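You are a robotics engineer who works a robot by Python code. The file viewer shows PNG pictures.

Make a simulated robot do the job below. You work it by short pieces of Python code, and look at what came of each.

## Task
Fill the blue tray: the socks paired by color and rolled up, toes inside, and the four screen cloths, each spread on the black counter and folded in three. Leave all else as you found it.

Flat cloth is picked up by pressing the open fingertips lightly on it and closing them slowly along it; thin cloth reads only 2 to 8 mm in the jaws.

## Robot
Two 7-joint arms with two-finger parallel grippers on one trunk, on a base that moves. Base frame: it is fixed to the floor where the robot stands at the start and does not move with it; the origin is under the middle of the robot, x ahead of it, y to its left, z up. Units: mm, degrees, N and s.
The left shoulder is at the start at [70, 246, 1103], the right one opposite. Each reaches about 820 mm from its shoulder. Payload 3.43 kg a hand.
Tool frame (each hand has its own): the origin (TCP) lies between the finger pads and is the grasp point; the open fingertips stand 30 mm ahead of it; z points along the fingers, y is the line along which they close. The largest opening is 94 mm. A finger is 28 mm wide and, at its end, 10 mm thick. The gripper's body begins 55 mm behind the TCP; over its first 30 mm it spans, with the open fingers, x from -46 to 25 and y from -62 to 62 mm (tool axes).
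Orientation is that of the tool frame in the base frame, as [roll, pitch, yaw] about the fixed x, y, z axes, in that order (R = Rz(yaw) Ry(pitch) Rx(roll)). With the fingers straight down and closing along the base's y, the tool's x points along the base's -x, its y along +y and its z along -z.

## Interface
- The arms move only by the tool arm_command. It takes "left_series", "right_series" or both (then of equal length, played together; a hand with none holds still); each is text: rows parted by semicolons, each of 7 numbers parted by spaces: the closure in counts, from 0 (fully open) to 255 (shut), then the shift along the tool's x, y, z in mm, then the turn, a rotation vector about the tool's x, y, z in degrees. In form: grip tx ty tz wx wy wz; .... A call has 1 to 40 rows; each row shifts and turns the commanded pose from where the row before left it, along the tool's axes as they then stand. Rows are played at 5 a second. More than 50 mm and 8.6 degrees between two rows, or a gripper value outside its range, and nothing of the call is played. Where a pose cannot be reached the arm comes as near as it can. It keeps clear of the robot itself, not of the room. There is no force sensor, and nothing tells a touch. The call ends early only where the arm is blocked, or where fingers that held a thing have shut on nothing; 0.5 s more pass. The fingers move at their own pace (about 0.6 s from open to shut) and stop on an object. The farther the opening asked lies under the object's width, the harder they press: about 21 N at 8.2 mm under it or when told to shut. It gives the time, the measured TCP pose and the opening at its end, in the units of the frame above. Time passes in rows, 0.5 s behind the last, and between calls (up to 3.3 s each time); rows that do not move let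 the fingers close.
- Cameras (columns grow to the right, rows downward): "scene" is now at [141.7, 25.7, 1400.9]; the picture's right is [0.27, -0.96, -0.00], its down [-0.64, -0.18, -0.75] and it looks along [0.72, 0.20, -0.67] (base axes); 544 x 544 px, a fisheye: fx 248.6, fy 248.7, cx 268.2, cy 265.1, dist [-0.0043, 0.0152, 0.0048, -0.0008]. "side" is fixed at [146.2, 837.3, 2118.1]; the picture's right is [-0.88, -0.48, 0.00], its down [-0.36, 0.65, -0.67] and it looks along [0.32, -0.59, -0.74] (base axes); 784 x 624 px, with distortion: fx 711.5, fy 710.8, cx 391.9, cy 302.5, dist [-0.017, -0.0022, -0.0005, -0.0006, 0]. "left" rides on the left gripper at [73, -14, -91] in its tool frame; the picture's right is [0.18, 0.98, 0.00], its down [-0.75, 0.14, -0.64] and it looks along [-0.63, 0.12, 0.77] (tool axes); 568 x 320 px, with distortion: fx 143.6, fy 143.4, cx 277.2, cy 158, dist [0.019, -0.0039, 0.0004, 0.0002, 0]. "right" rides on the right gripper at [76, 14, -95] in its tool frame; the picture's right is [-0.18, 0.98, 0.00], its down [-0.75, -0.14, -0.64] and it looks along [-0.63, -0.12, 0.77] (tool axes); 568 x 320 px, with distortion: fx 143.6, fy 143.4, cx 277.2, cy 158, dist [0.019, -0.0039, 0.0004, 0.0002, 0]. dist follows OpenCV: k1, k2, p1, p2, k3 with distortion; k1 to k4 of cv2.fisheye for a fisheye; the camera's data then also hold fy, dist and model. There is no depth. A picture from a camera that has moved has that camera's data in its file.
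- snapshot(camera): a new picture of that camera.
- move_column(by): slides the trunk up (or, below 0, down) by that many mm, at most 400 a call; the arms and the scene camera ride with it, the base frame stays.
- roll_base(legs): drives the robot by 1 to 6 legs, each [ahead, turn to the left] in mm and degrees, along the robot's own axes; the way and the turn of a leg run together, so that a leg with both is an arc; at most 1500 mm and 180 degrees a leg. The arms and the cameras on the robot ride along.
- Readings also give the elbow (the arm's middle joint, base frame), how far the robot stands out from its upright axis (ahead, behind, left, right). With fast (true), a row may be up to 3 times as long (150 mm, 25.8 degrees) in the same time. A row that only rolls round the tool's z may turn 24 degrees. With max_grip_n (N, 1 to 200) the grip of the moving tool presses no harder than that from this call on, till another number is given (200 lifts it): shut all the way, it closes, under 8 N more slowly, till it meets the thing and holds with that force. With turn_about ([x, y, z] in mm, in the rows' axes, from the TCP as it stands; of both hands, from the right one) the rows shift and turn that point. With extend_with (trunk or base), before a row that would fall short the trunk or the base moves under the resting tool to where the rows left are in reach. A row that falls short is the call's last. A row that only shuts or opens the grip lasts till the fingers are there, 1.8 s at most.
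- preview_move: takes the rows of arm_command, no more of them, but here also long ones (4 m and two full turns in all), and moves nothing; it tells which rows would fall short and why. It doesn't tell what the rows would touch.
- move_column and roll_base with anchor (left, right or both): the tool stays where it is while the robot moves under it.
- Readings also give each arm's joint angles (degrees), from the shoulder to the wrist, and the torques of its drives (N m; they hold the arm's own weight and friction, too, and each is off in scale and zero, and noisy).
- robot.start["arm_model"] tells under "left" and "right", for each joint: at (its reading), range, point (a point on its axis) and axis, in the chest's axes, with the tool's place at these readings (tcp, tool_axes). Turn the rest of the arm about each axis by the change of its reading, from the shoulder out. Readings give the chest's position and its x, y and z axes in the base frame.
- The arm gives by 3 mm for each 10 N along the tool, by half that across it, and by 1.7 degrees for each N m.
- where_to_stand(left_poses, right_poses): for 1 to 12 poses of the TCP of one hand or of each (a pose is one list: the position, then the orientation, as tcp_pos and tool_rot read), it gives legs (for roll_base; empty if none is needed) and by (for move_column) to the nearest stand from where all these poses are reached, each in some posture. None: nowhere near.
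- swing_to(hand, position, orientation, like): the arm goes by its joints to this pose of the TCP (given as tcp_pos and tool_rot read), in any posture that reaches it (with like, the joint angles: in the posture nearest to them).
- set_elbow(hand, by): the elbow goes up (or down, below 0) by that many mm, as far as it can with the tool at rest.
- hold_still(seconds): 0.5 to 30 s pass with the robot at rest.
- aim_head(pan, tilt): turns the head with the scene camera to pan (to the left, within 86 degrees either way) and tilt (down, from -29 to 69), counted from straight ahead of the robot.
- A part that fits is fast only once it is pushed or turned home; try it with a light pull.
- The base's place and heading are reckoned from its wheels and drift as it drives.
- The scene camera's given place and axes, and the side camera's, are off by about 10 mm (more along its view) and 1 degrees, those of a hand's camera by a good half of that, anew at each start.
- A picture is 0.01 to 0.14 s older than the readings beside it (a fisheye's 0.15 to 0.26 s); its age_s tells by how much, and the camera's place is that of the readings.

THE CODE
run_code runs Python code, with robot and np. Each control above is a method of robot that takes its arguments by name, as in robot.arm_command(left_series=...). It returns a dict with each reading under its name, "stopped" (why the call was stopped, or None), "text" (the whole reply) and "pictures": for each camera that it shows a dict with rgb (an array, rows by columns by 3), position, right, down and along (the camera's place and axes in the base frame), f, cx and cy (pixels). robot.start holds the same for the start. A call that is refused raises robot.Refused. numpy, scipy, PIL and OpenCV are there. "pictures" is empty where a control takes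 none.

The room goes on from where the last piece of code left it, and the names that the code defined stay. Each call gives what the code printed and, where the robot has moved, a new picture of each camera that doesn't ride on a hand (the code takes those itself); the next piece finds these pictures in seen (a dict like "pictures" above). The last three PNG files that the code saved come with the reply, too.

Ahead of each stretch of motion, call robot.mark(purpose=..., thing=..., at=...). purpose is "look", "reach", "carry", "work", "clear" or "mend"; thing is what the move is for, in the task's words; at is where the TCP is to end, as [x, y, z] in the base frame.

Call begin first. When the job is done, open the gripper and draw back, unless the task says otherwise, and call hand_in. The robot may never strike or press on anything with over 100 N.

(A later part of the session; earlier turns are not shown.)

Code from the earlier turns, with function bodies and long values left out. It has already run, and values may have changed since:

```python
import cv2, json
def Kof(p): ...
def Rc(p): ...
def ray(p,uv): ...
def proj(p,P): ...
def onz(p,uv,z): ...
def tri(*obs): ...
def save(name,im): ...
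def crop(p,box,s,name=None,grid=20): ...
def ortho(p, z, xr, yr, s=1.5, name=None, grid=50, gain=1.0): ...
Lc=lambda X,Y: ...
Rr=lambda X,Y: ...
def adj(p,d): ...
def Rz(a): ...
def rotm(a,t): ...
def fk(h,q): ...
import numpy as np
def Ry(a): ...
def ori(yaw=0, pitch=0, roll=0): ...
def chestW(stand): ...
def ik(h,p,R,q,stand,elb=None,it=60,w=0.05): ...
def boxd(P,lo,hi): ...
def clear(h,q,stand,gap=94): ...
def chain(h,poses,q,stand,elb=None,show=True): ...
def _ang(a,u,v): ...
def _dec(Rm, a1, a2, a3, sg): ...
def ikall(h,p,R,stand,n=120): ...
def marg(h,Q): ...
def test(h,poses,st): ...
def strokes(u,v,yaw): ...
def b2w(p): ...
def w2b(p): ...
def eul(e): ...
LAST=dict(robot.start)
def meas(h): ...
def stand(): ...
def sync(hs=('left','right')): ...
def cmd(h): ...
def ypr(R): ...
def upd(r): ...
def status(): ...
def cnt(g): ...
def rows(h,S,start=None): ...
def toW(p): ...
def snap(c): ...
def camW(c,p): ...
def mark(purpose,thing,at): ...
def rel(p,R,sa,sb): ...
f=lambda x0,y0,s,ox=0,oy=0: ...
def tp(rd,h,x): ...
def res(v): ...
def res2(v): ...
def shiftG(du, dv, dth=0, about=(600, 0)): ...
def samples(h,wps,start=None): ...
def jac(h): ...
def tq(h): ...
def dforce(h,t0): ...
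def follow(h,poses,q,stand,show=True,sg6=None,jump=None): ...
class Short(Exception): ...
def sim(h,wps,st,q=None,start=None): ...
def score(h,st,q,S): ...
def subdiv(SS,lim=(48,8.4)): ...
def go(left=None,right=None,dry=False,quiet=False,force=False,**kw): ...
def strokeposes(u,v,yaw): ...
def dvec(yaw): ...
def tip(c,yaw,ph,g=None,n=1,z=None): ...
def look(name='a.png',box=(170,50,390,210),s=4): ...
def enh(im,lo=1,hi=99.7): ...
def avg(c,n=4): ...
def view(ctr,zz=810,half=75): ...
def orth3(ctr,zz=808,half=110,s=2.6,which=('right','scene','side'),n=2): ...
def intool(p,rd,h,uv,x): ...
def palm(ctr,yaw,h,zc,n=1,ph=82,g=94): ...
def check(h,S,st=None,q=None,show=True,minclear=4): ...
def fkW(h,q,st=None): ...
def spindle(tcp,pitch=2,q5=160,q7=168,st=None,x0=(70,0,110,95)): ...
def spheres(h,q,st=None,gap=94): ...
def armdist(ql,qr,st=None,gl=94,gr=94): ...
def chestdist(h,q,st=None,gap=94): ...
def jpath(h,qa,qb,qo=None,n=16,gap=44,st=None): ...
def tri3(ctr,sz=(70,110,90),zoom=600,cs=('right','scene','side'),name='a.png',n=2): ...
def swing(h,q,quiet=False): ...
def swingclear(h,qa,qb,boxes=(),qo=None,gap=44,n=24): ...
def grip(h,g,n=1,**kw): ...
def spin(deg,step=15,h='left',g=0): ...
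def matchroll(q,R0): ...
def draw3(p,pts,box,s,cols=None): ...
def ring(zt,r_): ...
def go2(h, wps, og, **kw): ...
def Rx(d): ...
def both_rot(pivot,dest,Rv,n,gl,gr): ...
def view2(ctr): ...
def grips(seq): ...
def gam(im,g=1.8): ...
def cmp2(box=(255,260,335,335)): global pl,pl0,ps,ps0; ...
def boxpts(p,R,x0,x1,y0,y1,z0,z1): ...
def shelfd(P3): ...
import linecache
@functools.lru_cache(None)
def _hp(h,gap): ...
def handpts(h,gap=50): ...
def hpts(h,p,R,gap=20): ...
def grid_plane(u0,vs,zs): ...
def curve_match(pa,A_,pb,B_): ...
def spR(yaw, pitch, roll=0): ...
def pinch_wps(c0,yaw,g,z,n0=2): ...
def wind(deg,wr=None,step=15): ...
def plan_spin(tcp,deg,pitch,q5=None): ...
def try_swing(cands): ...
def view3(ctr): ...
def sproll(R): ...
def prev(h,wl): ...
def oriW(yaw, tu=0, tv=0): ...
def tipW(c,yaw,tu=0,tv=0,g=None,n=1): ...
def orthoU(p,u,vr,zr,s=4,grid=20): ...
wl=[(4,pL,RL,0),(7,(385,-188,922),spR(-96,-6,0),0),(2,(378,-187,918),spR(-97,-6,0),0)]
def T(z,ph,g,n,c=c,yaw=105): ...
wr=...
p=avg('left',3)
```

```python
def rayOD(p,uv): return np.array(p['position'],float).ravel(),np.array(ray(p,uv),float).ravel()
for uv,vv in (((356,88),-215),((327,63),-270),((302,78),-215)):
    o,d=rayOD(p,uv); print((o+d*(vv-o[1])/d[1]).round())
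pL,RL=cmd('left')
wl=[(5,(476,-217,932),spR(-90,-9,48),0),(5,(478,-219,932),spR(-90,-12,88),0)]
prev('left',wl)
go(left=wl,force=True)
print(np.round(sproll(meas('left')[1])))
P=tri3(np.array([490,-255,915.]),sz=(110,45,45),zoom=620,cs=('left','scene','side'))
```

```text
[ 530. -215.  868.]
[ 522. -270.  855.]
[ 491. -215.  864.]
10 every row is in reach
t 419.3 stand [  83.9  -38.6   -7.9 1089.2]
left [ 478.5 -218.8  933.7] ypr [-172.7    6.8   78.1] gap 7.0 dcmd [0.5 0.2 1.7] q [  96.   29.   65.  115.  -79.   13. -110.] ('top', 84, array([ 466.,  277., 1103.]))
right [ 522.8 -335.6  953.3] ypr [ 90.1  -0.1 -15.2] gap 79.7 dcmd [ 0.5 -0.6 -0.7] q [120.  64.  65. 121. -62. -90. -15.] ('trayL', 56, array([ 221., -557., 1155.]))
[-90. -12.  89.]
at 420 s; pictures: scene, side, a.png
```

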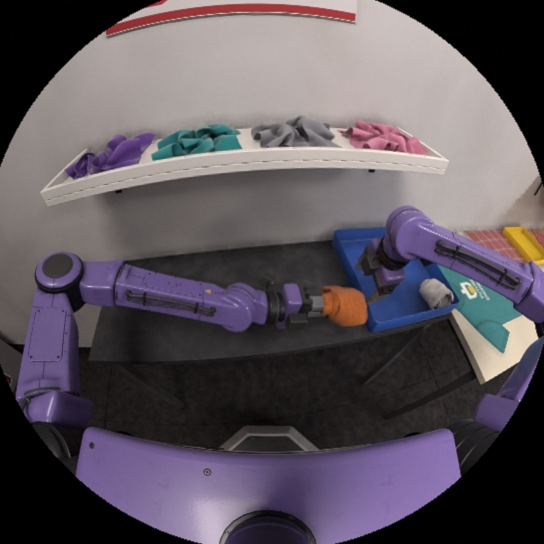

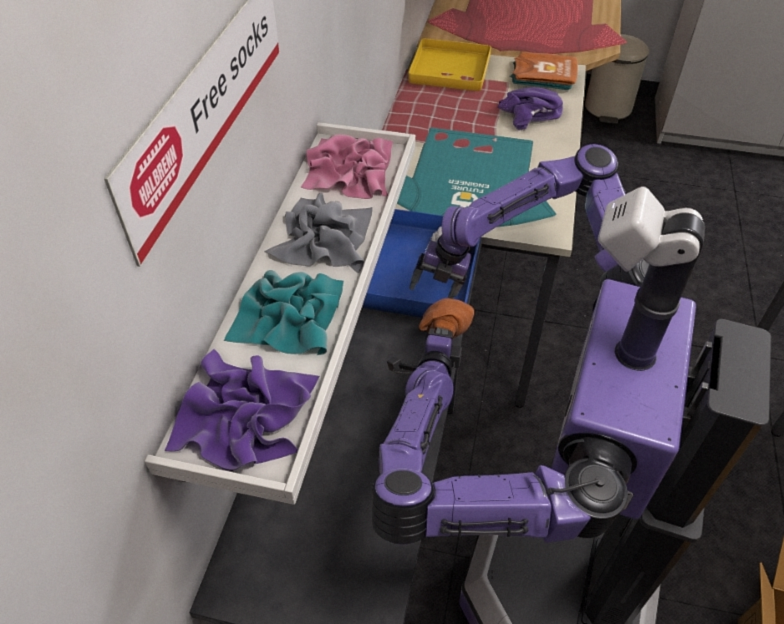

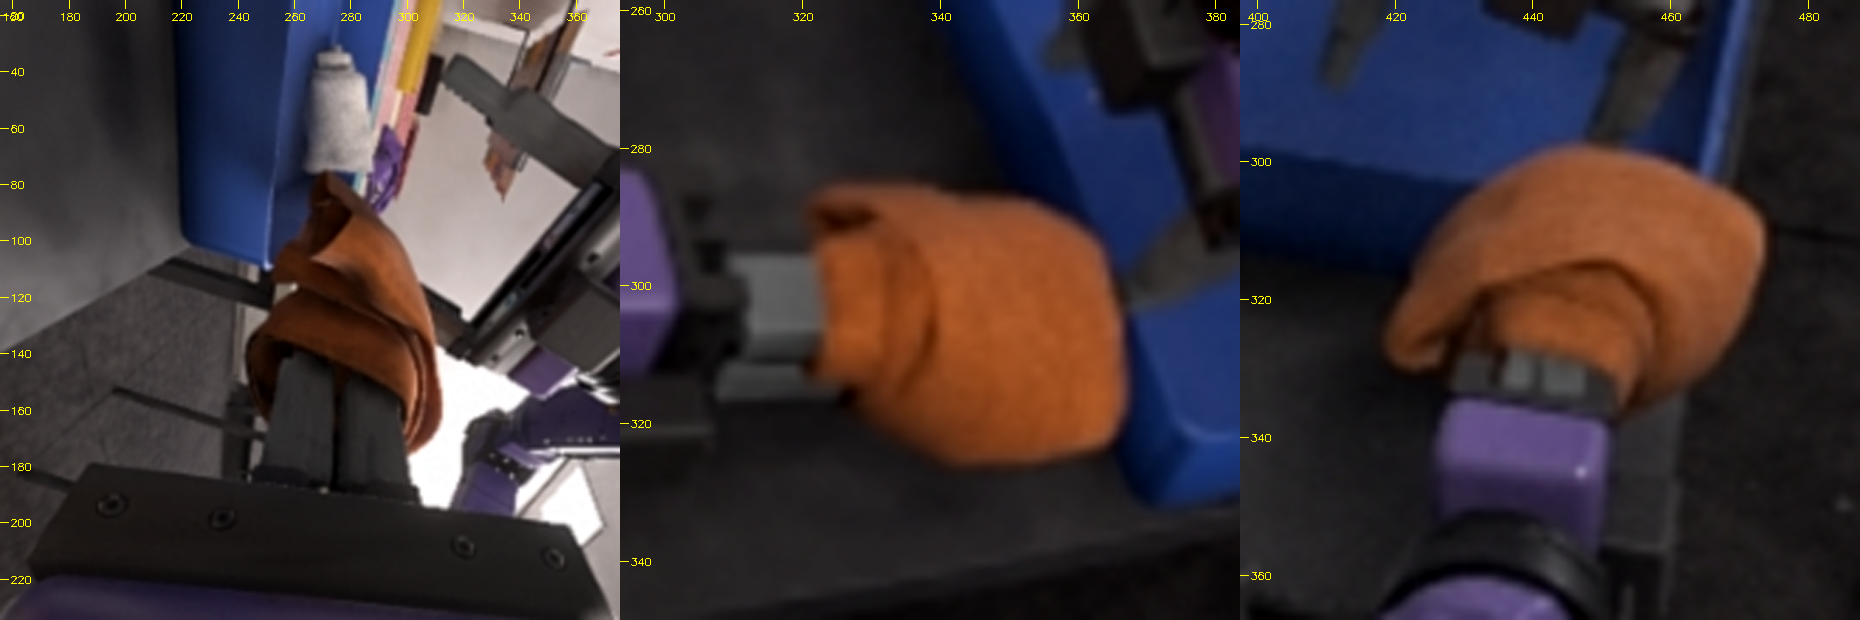

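```python
pl_,Rl=meas('left'); sc=avg('scene',4); sd=avg('side',4); pr_=avg('right',3); pl2=avg('left',3)
def ringW(zt,r,off=(0,0,0),n=36):
    a=np.linspace(0,2*np.pi,n); return pl_+Rl[:,2]*zt+np.array(off)+r*(np.outer(np.cos(a),Rl[:,0])+np.outer(np.sin(a),Rl[:,1]))
def over(p,box,s,curves):
    im=enh(crop(p,box,s),.5,99.9).copy()
    for C,col in curves:
        uv=proj(p,np.array(C,float)); uv=uv[~np.isnan(uv).any(1)]
        pts=np.round((uv-[box[0],box[1]]+.5)*s).astype(np.int32); cv2.polylines(im,[pts],False,col,1,cv2.LINE_AA)
    return im
cur=[(ringW(30,30),(0,255,0)),(ringW(48,40),(0,255,255)),(ringW(70,30),(255,0,255)),([pl_,pl_+Rl[:,2]*90],(255,255,255))]
save('a.png',np.hstack([over(sc,(305,268,380,343),8,cur),over(sd,(405,280,480,355),8,cur),over(pl2,(210,50,360,200),4,cur)]))
save('b.png',over(pr_,(230,100,380,220),6,cur))
```

```text
at 420 s; pictures: a.png, b.png
```

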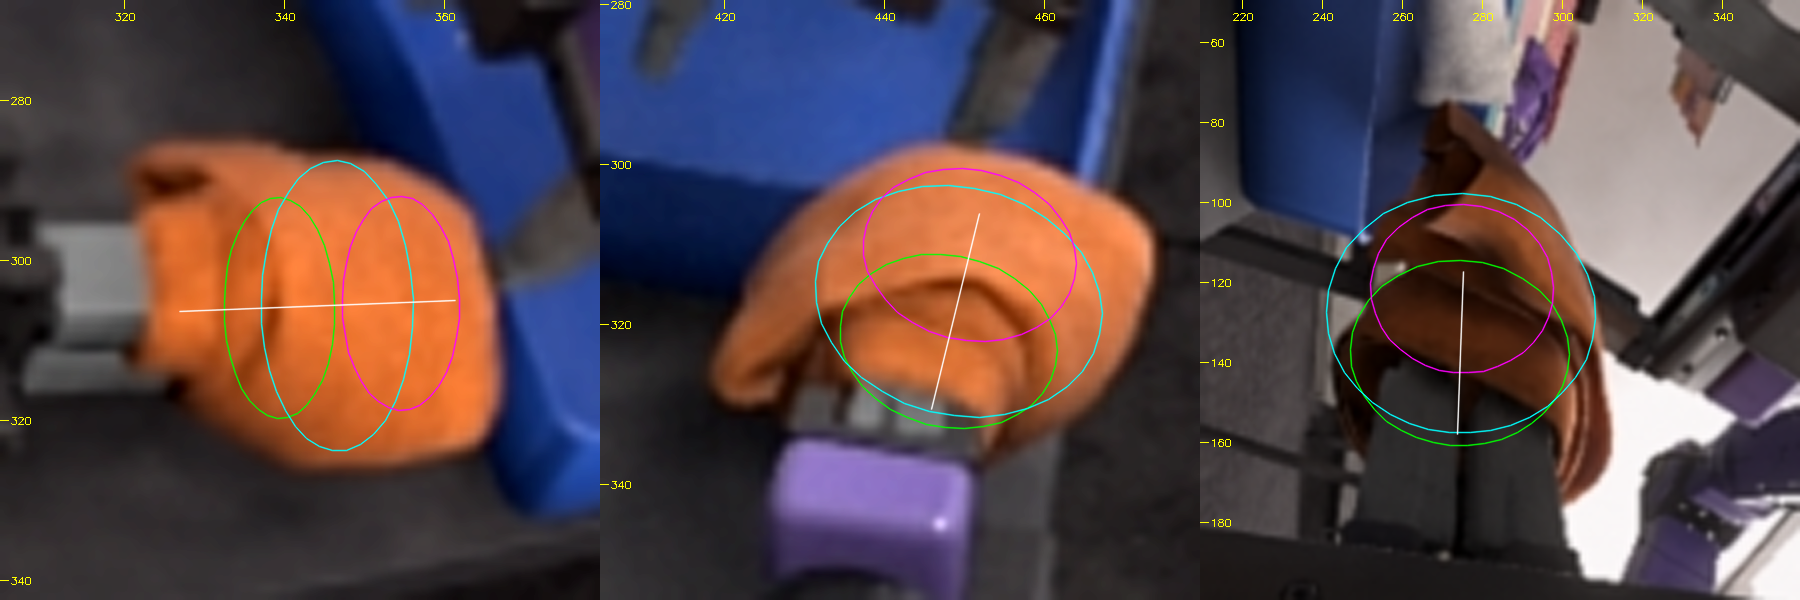

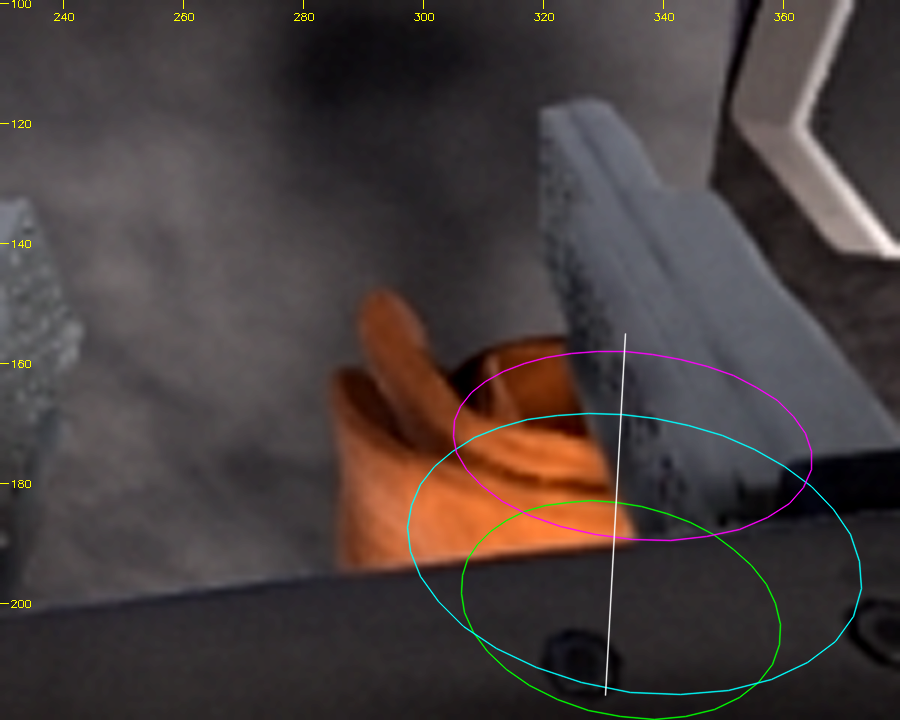

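```python
mark('reach','orange sock roll',(484,-268,932))
pL,RL=cmd('left'); pL=np.array([484,-219,934.]); RL=spR(-90,-12,62)
Rc=ori(90,12,-25)
def clampP(zt,off=3,dep=8): return pL+RL[:,2]*zt-dep*Rc[:,2]-off*Rc[:,1]
print(Rc.round(2),clampP(48).round(),clampP(112).round())
wl=[(6,pL,RL,0)]; wr=[(6,clampP(110),Rc,94)]
go(right=wr+[(5,clampP(48),Rc,94)],dry=True); prev('left',wl)
go(left=wl,right=wr,force=True)
pl_,Rl=meas('left'); sc=avg('scene',3); sd=avg('side',3); pr_=avg('right',3); pl2=avg('left',3)
def fing(zt,g=94):
    c=clampP(zt); out=[]
    for s in (-1,1):
        out.append(([c+Rc@np.array([x,s*g/2,z]) for x,z in ((-14,-50),(-14,30),(14,30),(14,-50))],(255,0,0)))
    return out
cur=[(ringW(48,40),(0,255,255)),([pl_,pl_+Rl[:,2]*90],(255,255,255))]+fing(48)
save('a.png',np.hstack([over(sc,(305,268,380,343),8,cur),over(sd,(405,275,480,350),8,cur),over(pr_,(190,70,370,250),10/3,cur)]))
```

```text
[[ 0.09 -0.91  0.41]
 [-0.98  0.    0.21]
 [-0.19 -0.42 -0.89]] [ 483. -268.  932.] [ 483. -330.  919.]
right step [16.7  2.6] added 0 right rows 11 bad [] clear (('trayN', 24), 4) margin 7.0 J4 maxdq 4.0 qend [114.  71.  68. 137. -80. -72. -11.] elb [ 197. -570. 1128.]
6 every row is in reach
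t 421.4 stand [  84.1  -38.3   -7.9 1089.9]
left [ 484.6 -218.9  935.5] ypr [-111.3   65.7   60.5] gap 7.0 dcmd [0.6 0.1 1.5] q [ 86.  32.  75. 114. -78.   3. -87.] ('top', 74, array([ 461.,  291., 1063.]))
right [ 484.5 -329.2  918.7] ypr [ 90.2  11.7 -24.9] gap 91.8 dcmd [ 1.1 -0.9 -0.8] q [115.  82.  64. 135. -78. -71. -26.] ('trayN', 23, array([ 147., -581., 1107.]))
Traceback (most recent call last):
  File "code199", line 9, in <module>
    pl_,Rl=meas('left'); sc=avg('scene',3); sd=avg('side',3); pr_=avg('right',3); pl2=avg('left',3)
                            ~~~^^^^^^^^^^^
  File "code43", line 5, in avg
    ps=[robot.snapshot(camera=c)['pictures'][c] for i in range(n)]; p=dict(ps[-1]); p['rgb']=np.mean([q['rgb'] for q in ps],0).round().astype(np.uint8); return camW(c,p)
                                                                                                                                                                ~~~~^^^^^
  File "code3", line 29, in adj
    q=dict(p); R=Rot.from_rotvec(np.radians(d[3:])).as_matrix()@Rc(p)
                                                                ~~^^^
TypeError: 'numpy.ndarray' object is not callable
at 422 s; pictures: scene, side
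```

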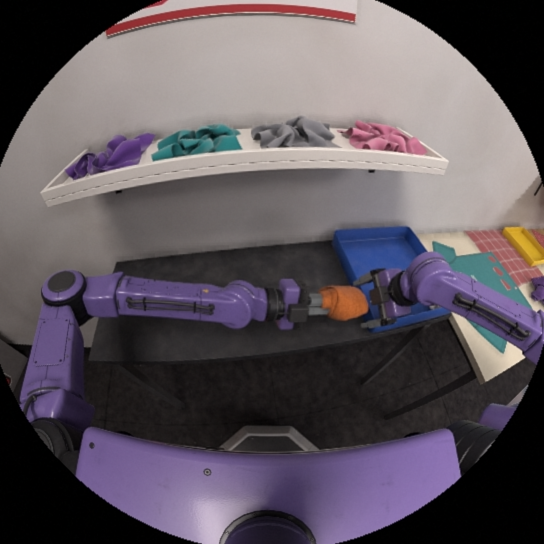

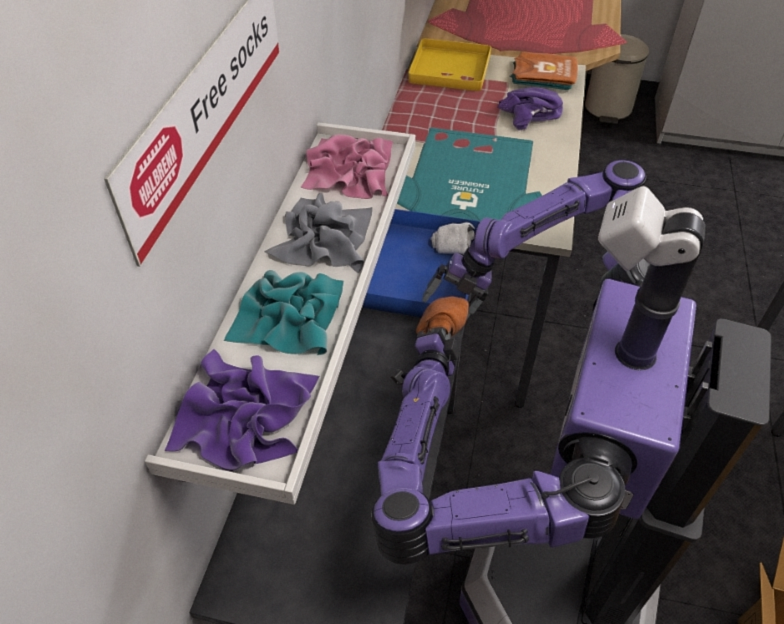

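```python
RC=Rc.copy()
src=''.join(linecache.getlines('code3')); print(src[:2500])
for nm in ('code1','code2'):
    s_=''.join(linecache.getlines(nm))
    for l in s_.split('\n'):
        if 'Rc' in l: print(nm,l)
```

```text
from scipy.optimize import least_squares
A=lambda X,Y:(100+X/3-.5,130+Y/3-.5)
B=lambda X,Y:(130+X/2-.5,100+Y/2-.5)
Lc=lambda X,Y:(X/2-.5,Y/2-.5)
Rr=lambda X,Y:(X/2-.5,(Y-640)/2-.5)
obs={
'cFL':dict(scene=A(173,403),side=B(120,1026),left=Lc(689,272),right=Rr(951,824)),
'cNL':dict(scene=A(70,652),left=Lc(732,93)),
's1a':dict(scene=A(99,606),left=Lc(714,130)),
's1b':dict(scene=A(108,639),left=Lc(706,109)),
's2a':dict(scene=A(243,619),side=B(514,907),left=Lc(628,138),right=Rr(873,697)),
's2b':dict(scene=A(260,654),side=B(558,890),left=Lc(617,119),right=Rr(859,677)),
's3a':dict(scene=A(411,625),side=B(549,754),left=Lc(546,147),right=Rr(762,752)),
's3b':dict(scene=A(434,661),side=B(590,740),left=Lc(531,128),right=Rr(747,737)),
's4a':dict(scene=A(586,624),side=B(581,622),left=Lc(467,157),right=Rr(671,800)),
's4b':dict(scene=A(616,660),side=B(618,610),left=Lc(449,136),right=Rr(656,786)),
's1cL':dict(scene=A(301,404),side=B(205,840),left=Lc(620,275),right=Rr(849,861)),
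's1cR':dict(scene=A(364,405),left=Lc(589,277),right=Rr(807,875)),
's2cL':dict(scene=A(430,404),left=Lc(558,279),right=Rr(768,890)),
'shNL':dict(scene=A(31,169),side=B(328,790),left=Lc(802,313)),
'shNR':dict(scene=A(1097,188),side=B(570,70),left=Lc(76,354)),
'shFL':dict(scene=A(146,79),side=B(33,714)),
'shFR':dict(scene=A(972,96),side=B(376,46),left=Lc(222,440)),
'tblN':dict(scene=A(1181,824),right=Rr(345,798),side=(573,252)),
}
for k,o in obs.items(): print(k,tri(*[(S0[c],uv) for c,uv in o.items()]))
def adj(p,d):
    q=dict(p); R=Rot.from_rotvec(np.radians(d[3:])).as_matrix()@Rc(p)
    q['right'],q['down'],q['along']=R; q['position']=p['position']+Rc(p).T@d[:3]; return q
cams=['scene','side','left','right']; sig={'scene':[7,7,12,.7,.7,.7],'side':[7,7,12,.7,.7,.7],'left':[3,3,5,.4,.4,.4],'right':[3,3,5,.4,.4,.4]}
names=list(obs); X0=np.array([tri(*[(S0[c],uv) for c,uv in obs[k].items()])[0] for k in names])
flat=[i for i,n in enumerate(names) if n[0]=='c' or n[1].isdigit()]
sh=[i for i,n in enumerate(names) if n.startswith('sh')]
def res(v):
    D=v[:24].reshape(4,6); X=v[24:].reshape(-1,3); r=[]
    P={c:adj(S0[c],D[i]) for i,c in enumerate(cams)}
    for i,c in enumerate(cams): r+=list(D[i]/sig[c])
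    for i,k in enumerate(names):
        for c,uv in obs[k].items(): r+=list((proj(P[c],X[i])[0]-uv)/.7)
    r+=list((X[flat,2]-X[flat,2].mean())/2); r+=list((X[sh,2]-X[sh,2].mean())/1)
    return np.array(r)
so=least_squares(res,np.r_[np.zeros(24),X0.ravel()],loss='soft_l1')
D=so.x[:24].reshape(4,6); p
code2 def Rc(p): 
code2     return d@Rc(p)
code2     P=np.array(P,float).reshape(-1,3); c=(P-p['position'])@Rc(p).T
at 422 s; pictures: none, as the robot has not moved
```

```python
L_=linecache.getlines('code2'); i=[k for k,l in enumerate(L_) if l.startswith('def Rc')][0]; j=i+1
while L_[j].startswith(' '): j+=1
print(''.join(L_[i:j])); exec(''.join(L_[i:j]))
def clampP(zt,off=3,dep=8): return pL+RL[:,2]*zt-dep*RC[:,2]-off*RC[:,1]
pl_,Rl=meas('left'); sc=avg('scene',3); sd=avg('side',3); pr_=avg('right',3); pl2=avg('left',3)
def fing(zt,g=92,off=3):
    c=clampP(zt,off); out=[]
    for s in (-1,1):
        out.append(([c+RC@np.array([x,s*g/2,z]) for x,z in ((-14,-50),(-14,30),(14,30),(14,-50))],(255,0,0)))
    return out
cur=[(ringW(48,40),(0,255,255)),([pl_,pl_+Rl[:,2]*90],(255,255,255))]+fing(48)
save('a.png',np.hstack([over(sc,(305,268,380,343),8,cur),over(sd,(405,275,480,350),8,cur),over(pr_,(190,70,370,250),10/3,cur)]))
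```

```text
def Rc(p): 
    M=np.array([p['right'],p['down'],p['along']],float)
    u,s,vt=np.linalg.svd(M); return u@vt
at 422 s; pictures: a.png
```

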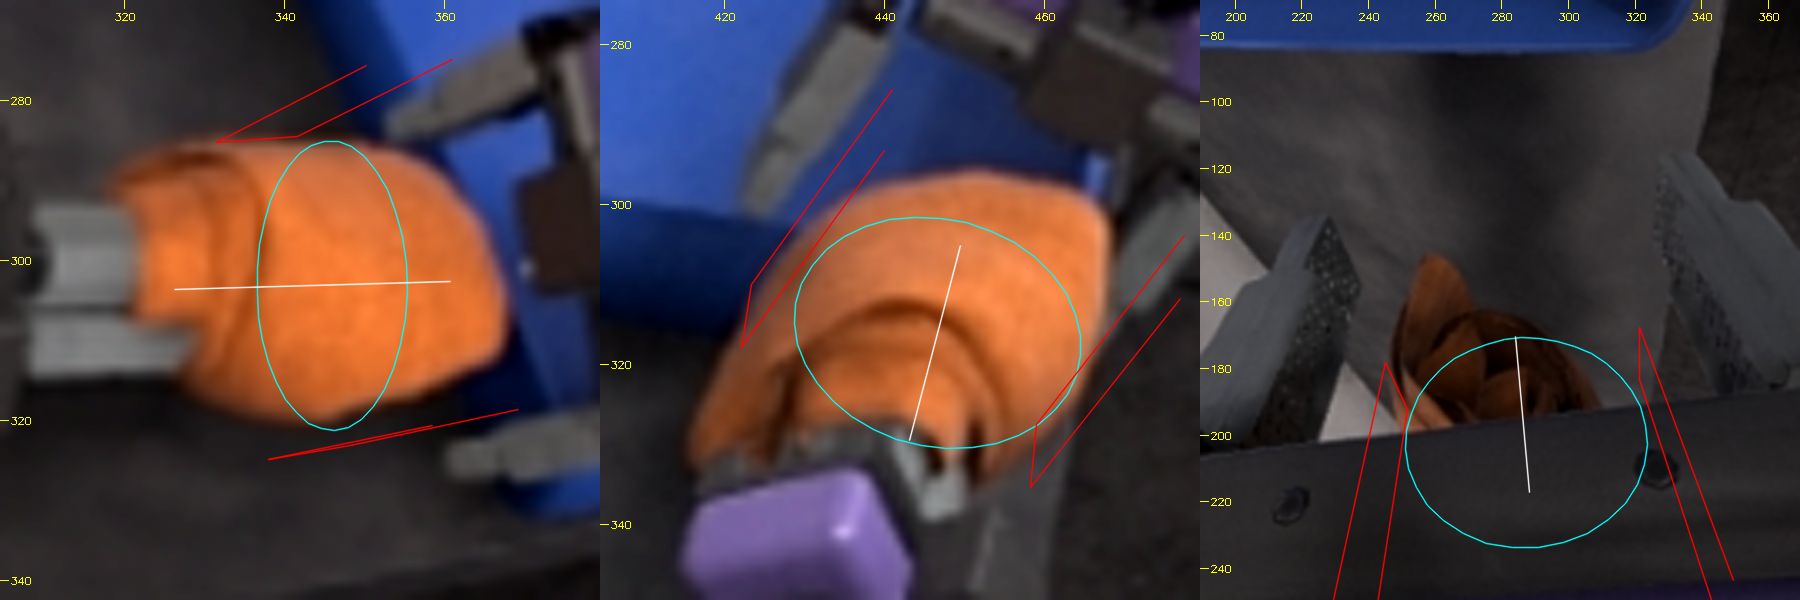

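```python
wr=[(2,clampP(95,8,11),RC,94),(4,clampP(49,8,11),RC,94),(2,clampP(49,8,9),RC,70),(5,clampP(49,5,7),RC,0),(2,clampP(49,5,7),RC,0)]
go(right=wr,dry=True)
go(right=wr)
P=tri3(np.array([490,-260,925.]),sz=(100,45,45),zoom=620,cs=('right','scene','side'))
pl2=avg('left',2); save('b.png',enh(crop(pl2,(190,40,370,200),5),.5,99.9))
```

```text
right step [15.1  0. ] added 0 right rows 15 bad [] clear (('trayN', 31), 0) margin 7.0 J4 maxdq 3.0 qend [122.  69.  59. 137. -79. -68. -12.] elb [ 198. -567. 1145.]
t 426.4 stand [  84.   -38.5   -7.9 1089.5]
left [ 484.4 -216.6  935.1] ypr [-111.2   65.7   60.3] gap 7.0 dcmd [0.4 2.4 1.1] q [ 86.  33.  74. 114. -78.   4. -87.] ('top', 72, array([ 461.,  292., 1064.]))
right [ 487.1 -271.   931.4] ypr [ 89.8  11.5 -25.4] gap 25.9 dcmd [ 1.5 -2.6 -0.7] q [115.  71.  67. 137. -80. -72. -12.] ('trayL', 89, array([ 197., -569., 1130.]))
at 430 s; pictures: scene, side, a.png, b.png
```

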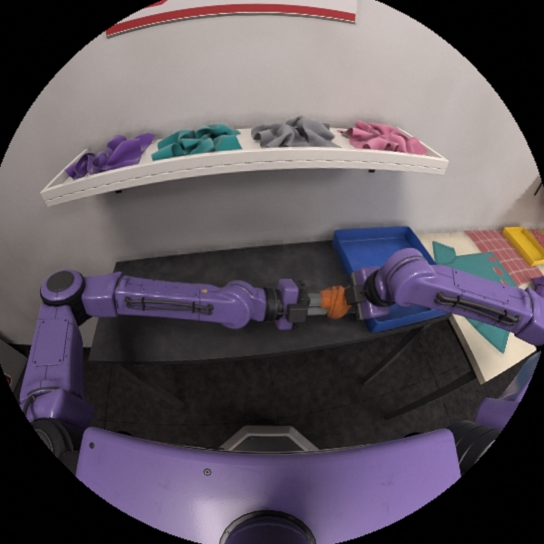

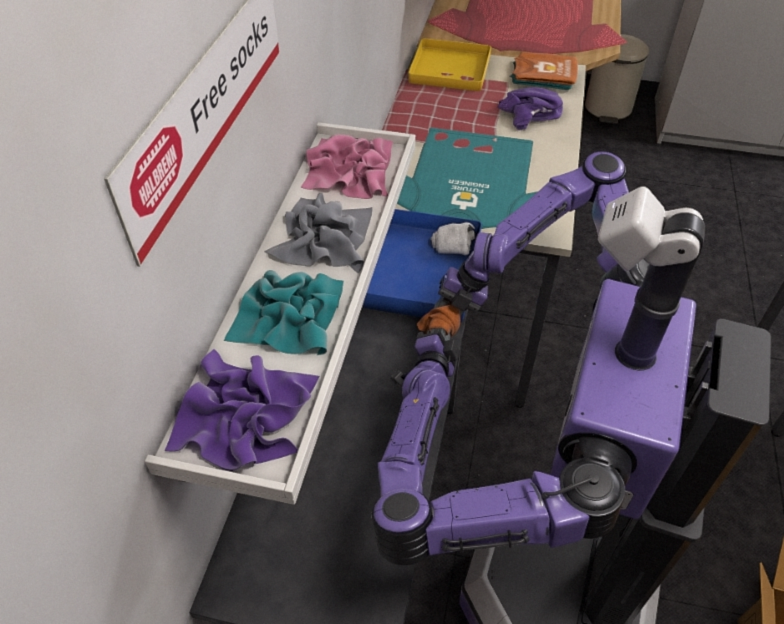

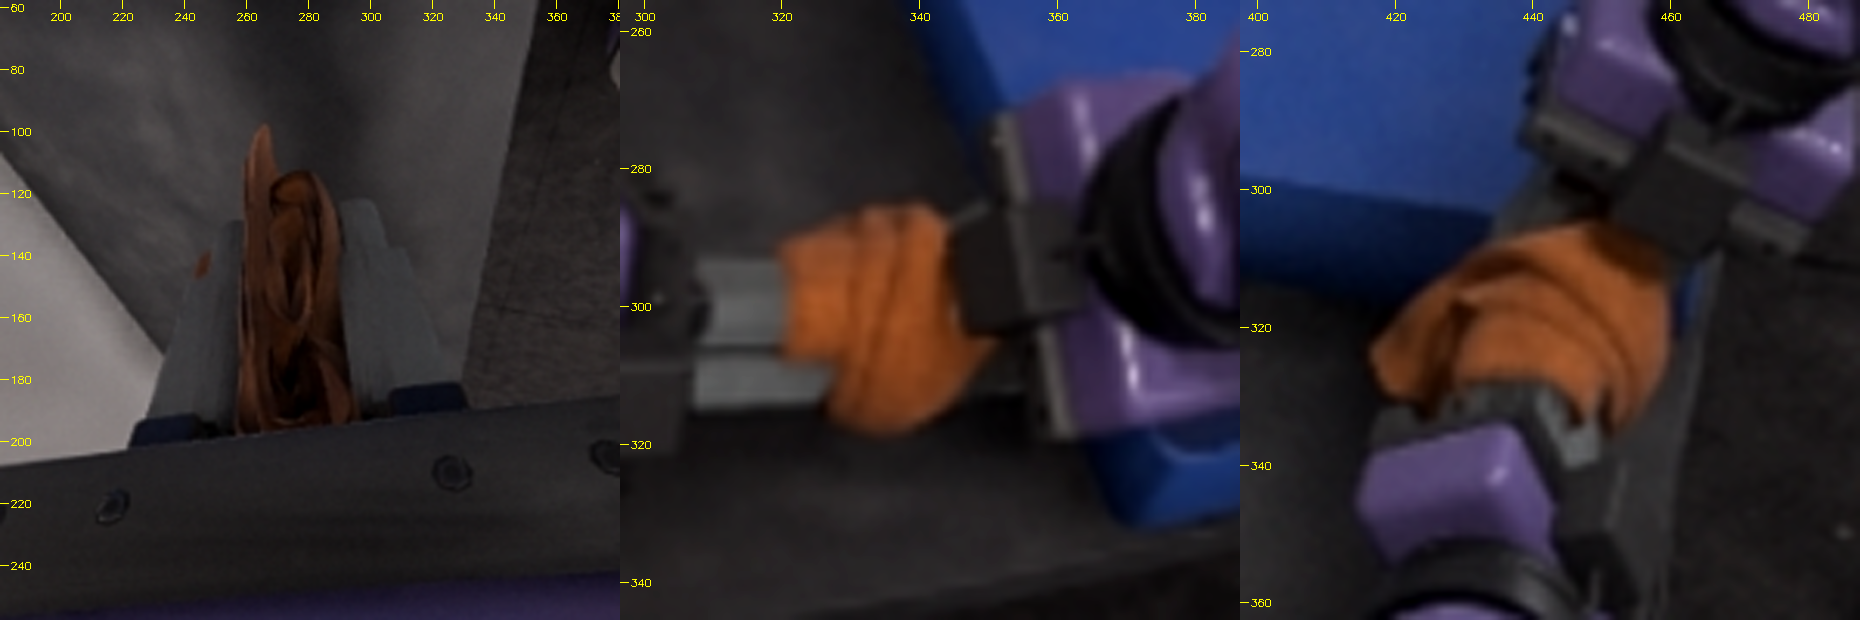

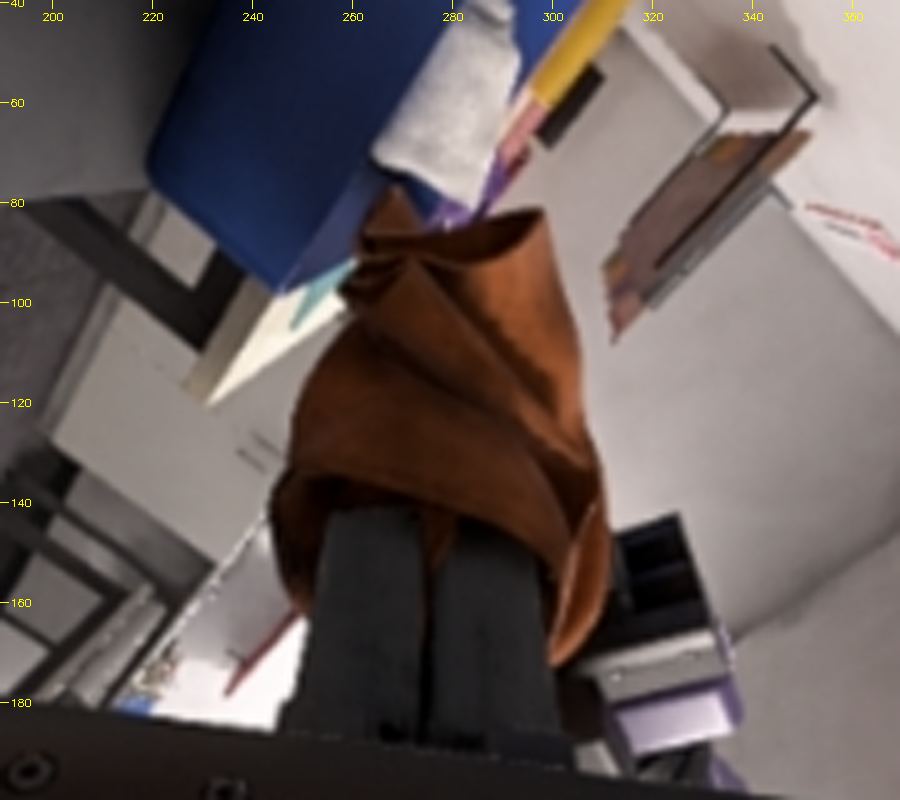

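```python
mark('carry','orange sock roll to the blue tray',(484,-535,840))
wr=[(3,clampP(53,5,7),RC,0),(5,clampP(88,5,7),RC,0)]
go2('right',wr,15)
P=tri3(np.array([490,-280,925.]),sz=(100,45,45),zoom=620,cs=('left','scene','side'))
```

```text
t 432.6 stand [  84.   -38.5   -7.9 1089.5]
left [ 484.2 -218.8  935.7] ypr [-111.2   65.7   60.3] gap 14.9 dcmd [0.2 0.2 1.7] q [ 87.  32.  74. 114. -77.   4. -87.] ('top', 73, array([ 462.,  289., 1068.]))
right [ 486.  -307.4  922.7] ypr [ 90.5  11.7 -25.3] gap 21.6 dcmd [ 0.3 -0.9 -1.3] q [114.  78.  65. 136. -80. -71. -21.] ('trayL', 54, array([ 164., -578., 1114.]))
at 434 s; pictures: scene, side, a.png
```

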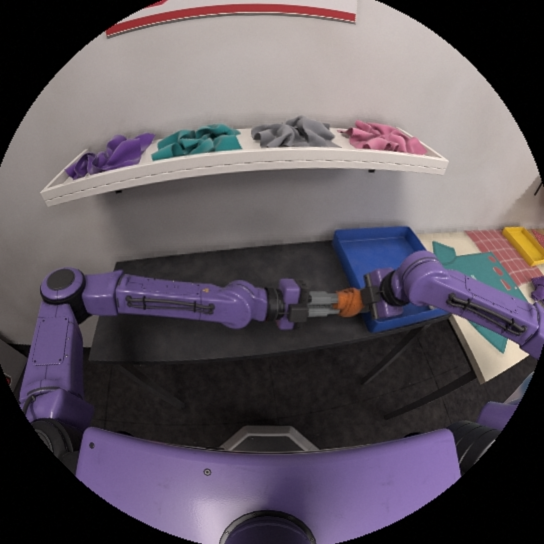

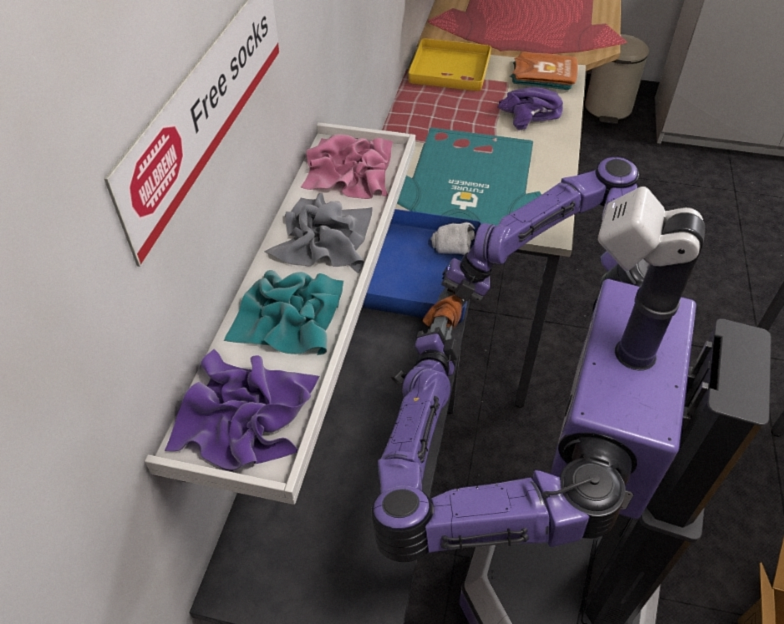

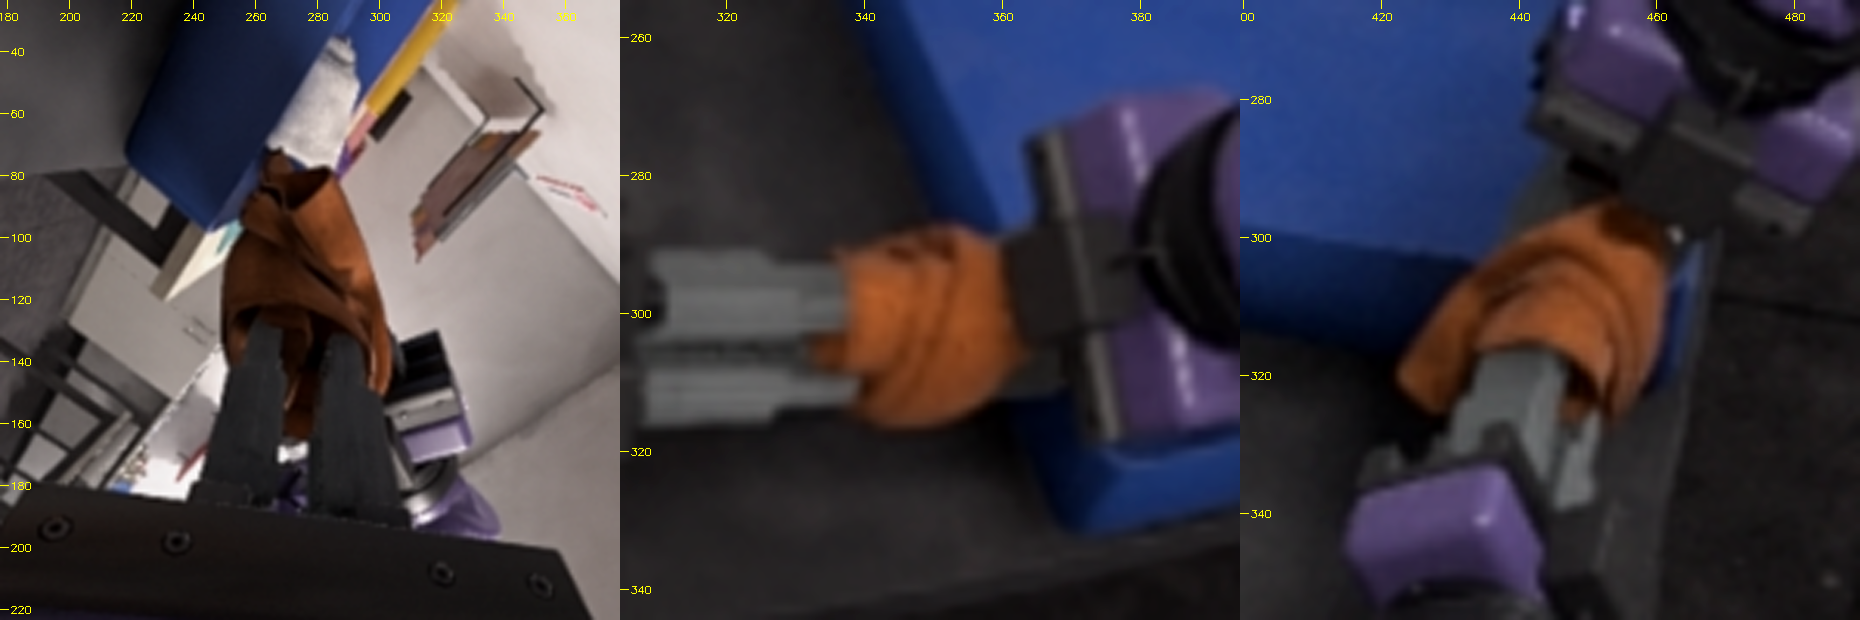

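```python
wr=[(4,clampP(122,5,7),RC,0),(3,(490,-375,940),ori(84,10,-20),0),(6,(494,-455,942),ori(42,5,-6),0),(6,(489,-505,912),ori(3,0,7),0),(3,(486,-510,880),ori(0,0,9),0)]
go(right=wr,dry=True)
go(right=wr[:1])
p=avg('left',2); i1=enh(crop(p,(210,50,350,190),4.43),.5,99.9)
go(right=wr[1:])
P=tri3(np.array([510,-530,850.]),sz=(130,50,55),zoom=620,cs=('right','scene','side'))
save('b.png',i1)
```

```text
right step [16.4  7.6] added 0 right rows 22 bad [] clear (('trayN', 12), 21) margin 8.0 J4 maxdq 7.0 qend [115.  80.  59. 101. -49. -97.  40.] elb [ 155. -580. 1108.]
t 435.3 stand [  84.   -38.4   -7.9 1089.5]
left [ 484.3 -218.6  935.6] ypr [-111.2   65.8   60.3] gap 14.9 dcmd [0.3 0.4 1.6] q [ 87.  32.  74. 114. -77.   4. -87.] ('top', 73, array([ 462.,  289., 1068.]))
right [ 485.9 -340.4  916.2] ypr [ 90.4  11.7 -25.3] gap 21.6 dcmd [ 0.3 -0.6 -0.8] q [114.  83.  64. 134. -78. -71. -29.] ('trayL', 29, array([ 139., -582., 1102.]))
t 439.5 stand [  84.   -38.6   -7.9 1089.2]
left [ 484.2 -218.9  935.6] ypr [-111.4   65.5   60.3] gap 14.9 dcmd [0.2 0.1 1.6] q [ 87.  32.  74. 114. -77.   5. -87.] ('top', 73, array([ 462.,  289., 1068.]))
right [ 487.6 -511.3  879.3] ypr [0.2 0.3 8.9] gap 20.5 dcmd [ 1.6 -1.3 -0.7] q [116.  80.  57. 101. -49. -97.  40.] ('trayN', 13, array([ 156., -580., 1109.]))
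at 442 s; pictures: scene, side, a.png, b.png
```

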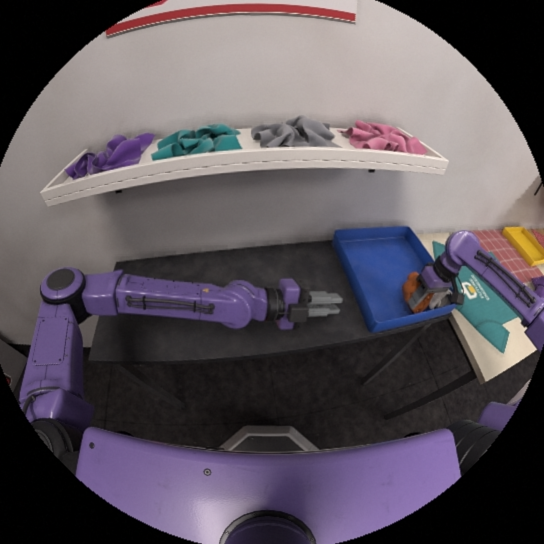

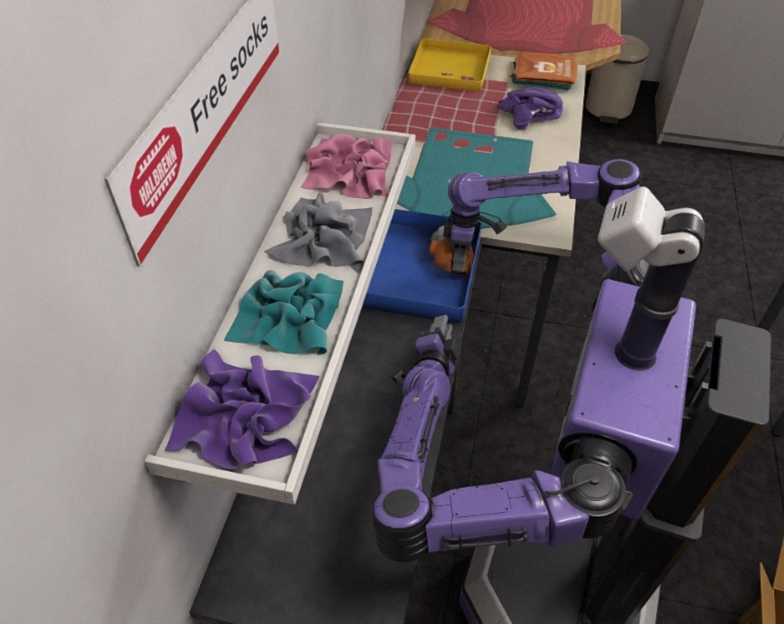

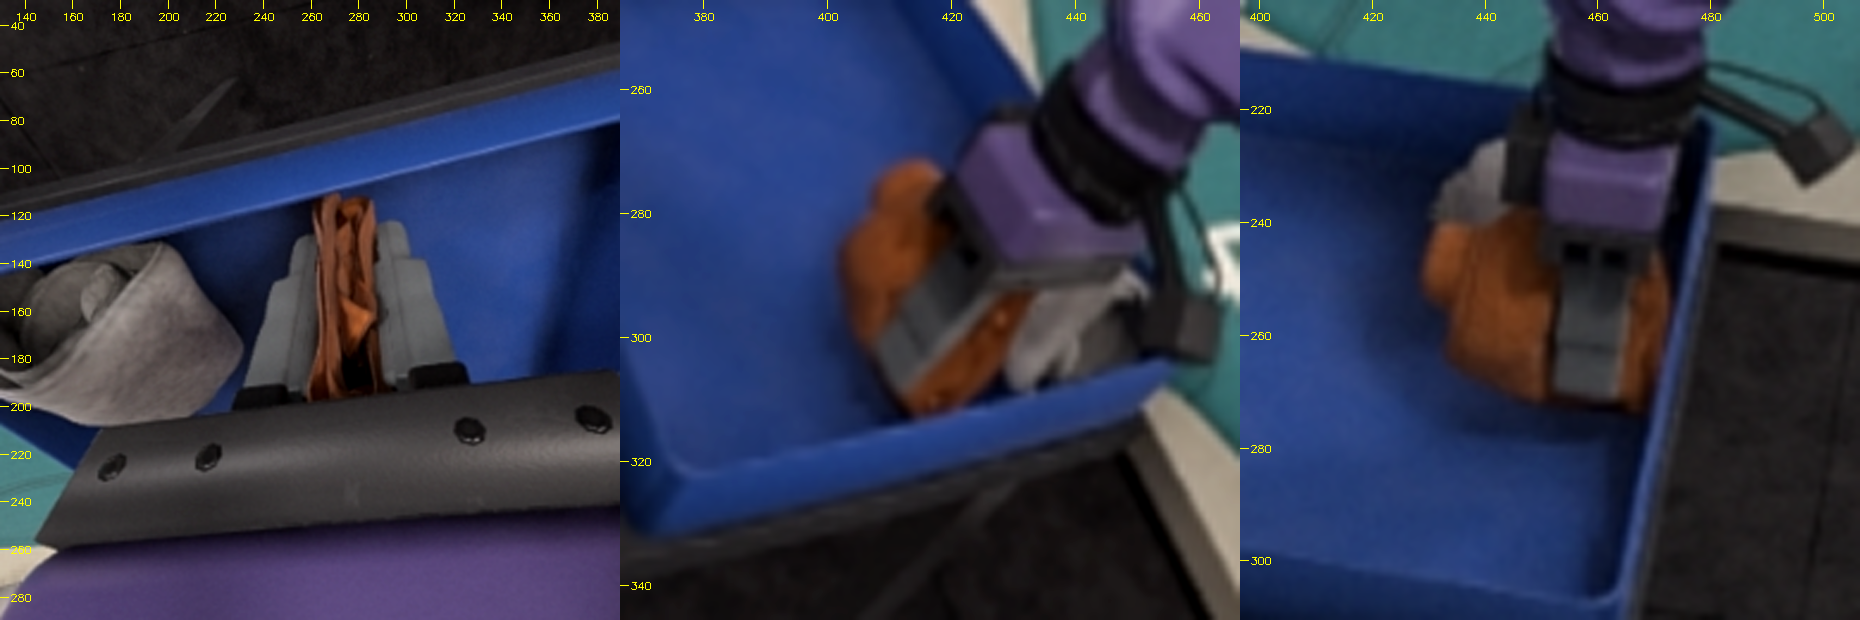

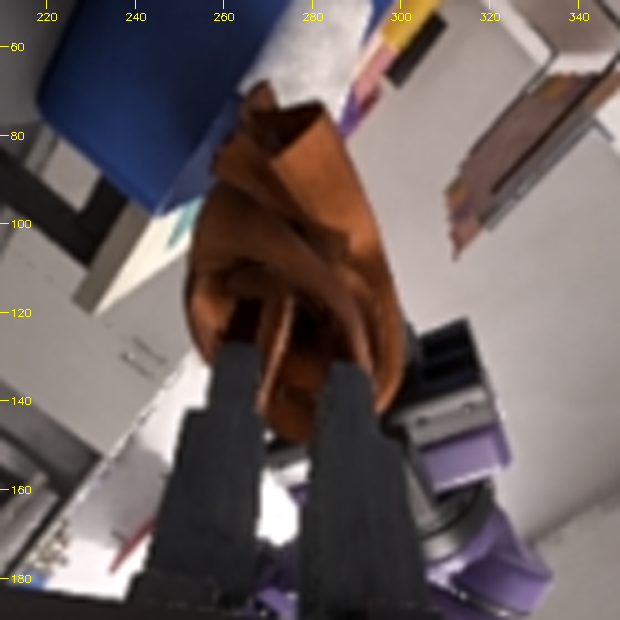

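```python
wr=[(2,(493,-511,868),ori(0,0,9),0),(5,(495,-533,850),ori(0,0,9),0),(4,(494,-551,845),ori(0,0,7),0)]
go(right=wr,dry=True)
go(right=wr)
P=tri3(np.array([510,-545,835.]),sz=(110,45,50),zoom=620,cs=('right','scene','side'))
```

```text
right step [7.2 0.5] added 0 right rows 11 bad [] clear (('trayN', 16), 0) margin 44.0 J4 maxdq 4.0 qend [109.  78.  59.  93. -52. -92.  32.] elb [ 165. -579. 1103.]
t 447.8 stand [  83.9  -38.4   -7.9 1089.2]
left [ 484.  -218.6  935.6] ypr [-111.2   65.7   60.3] gap 14.9 dcmd [0.  0.4 1.6] q [ 87.  32.  74. 114. -77.   5. -87.] ('top', 73, array([ 462.,  289., 1068.]))
right [ 495.6 -551.9  844.7] ypr [0.2 0.  6.8] gap 20.8 dcmd [ 1.6 -0.9 -0.3] q [113.  77.  55.  93. -52. -91.  31.] ('trayN', 21, array([ 168., -578., 1108.]))
at 450 s; pictures: scene, side, a.png
```

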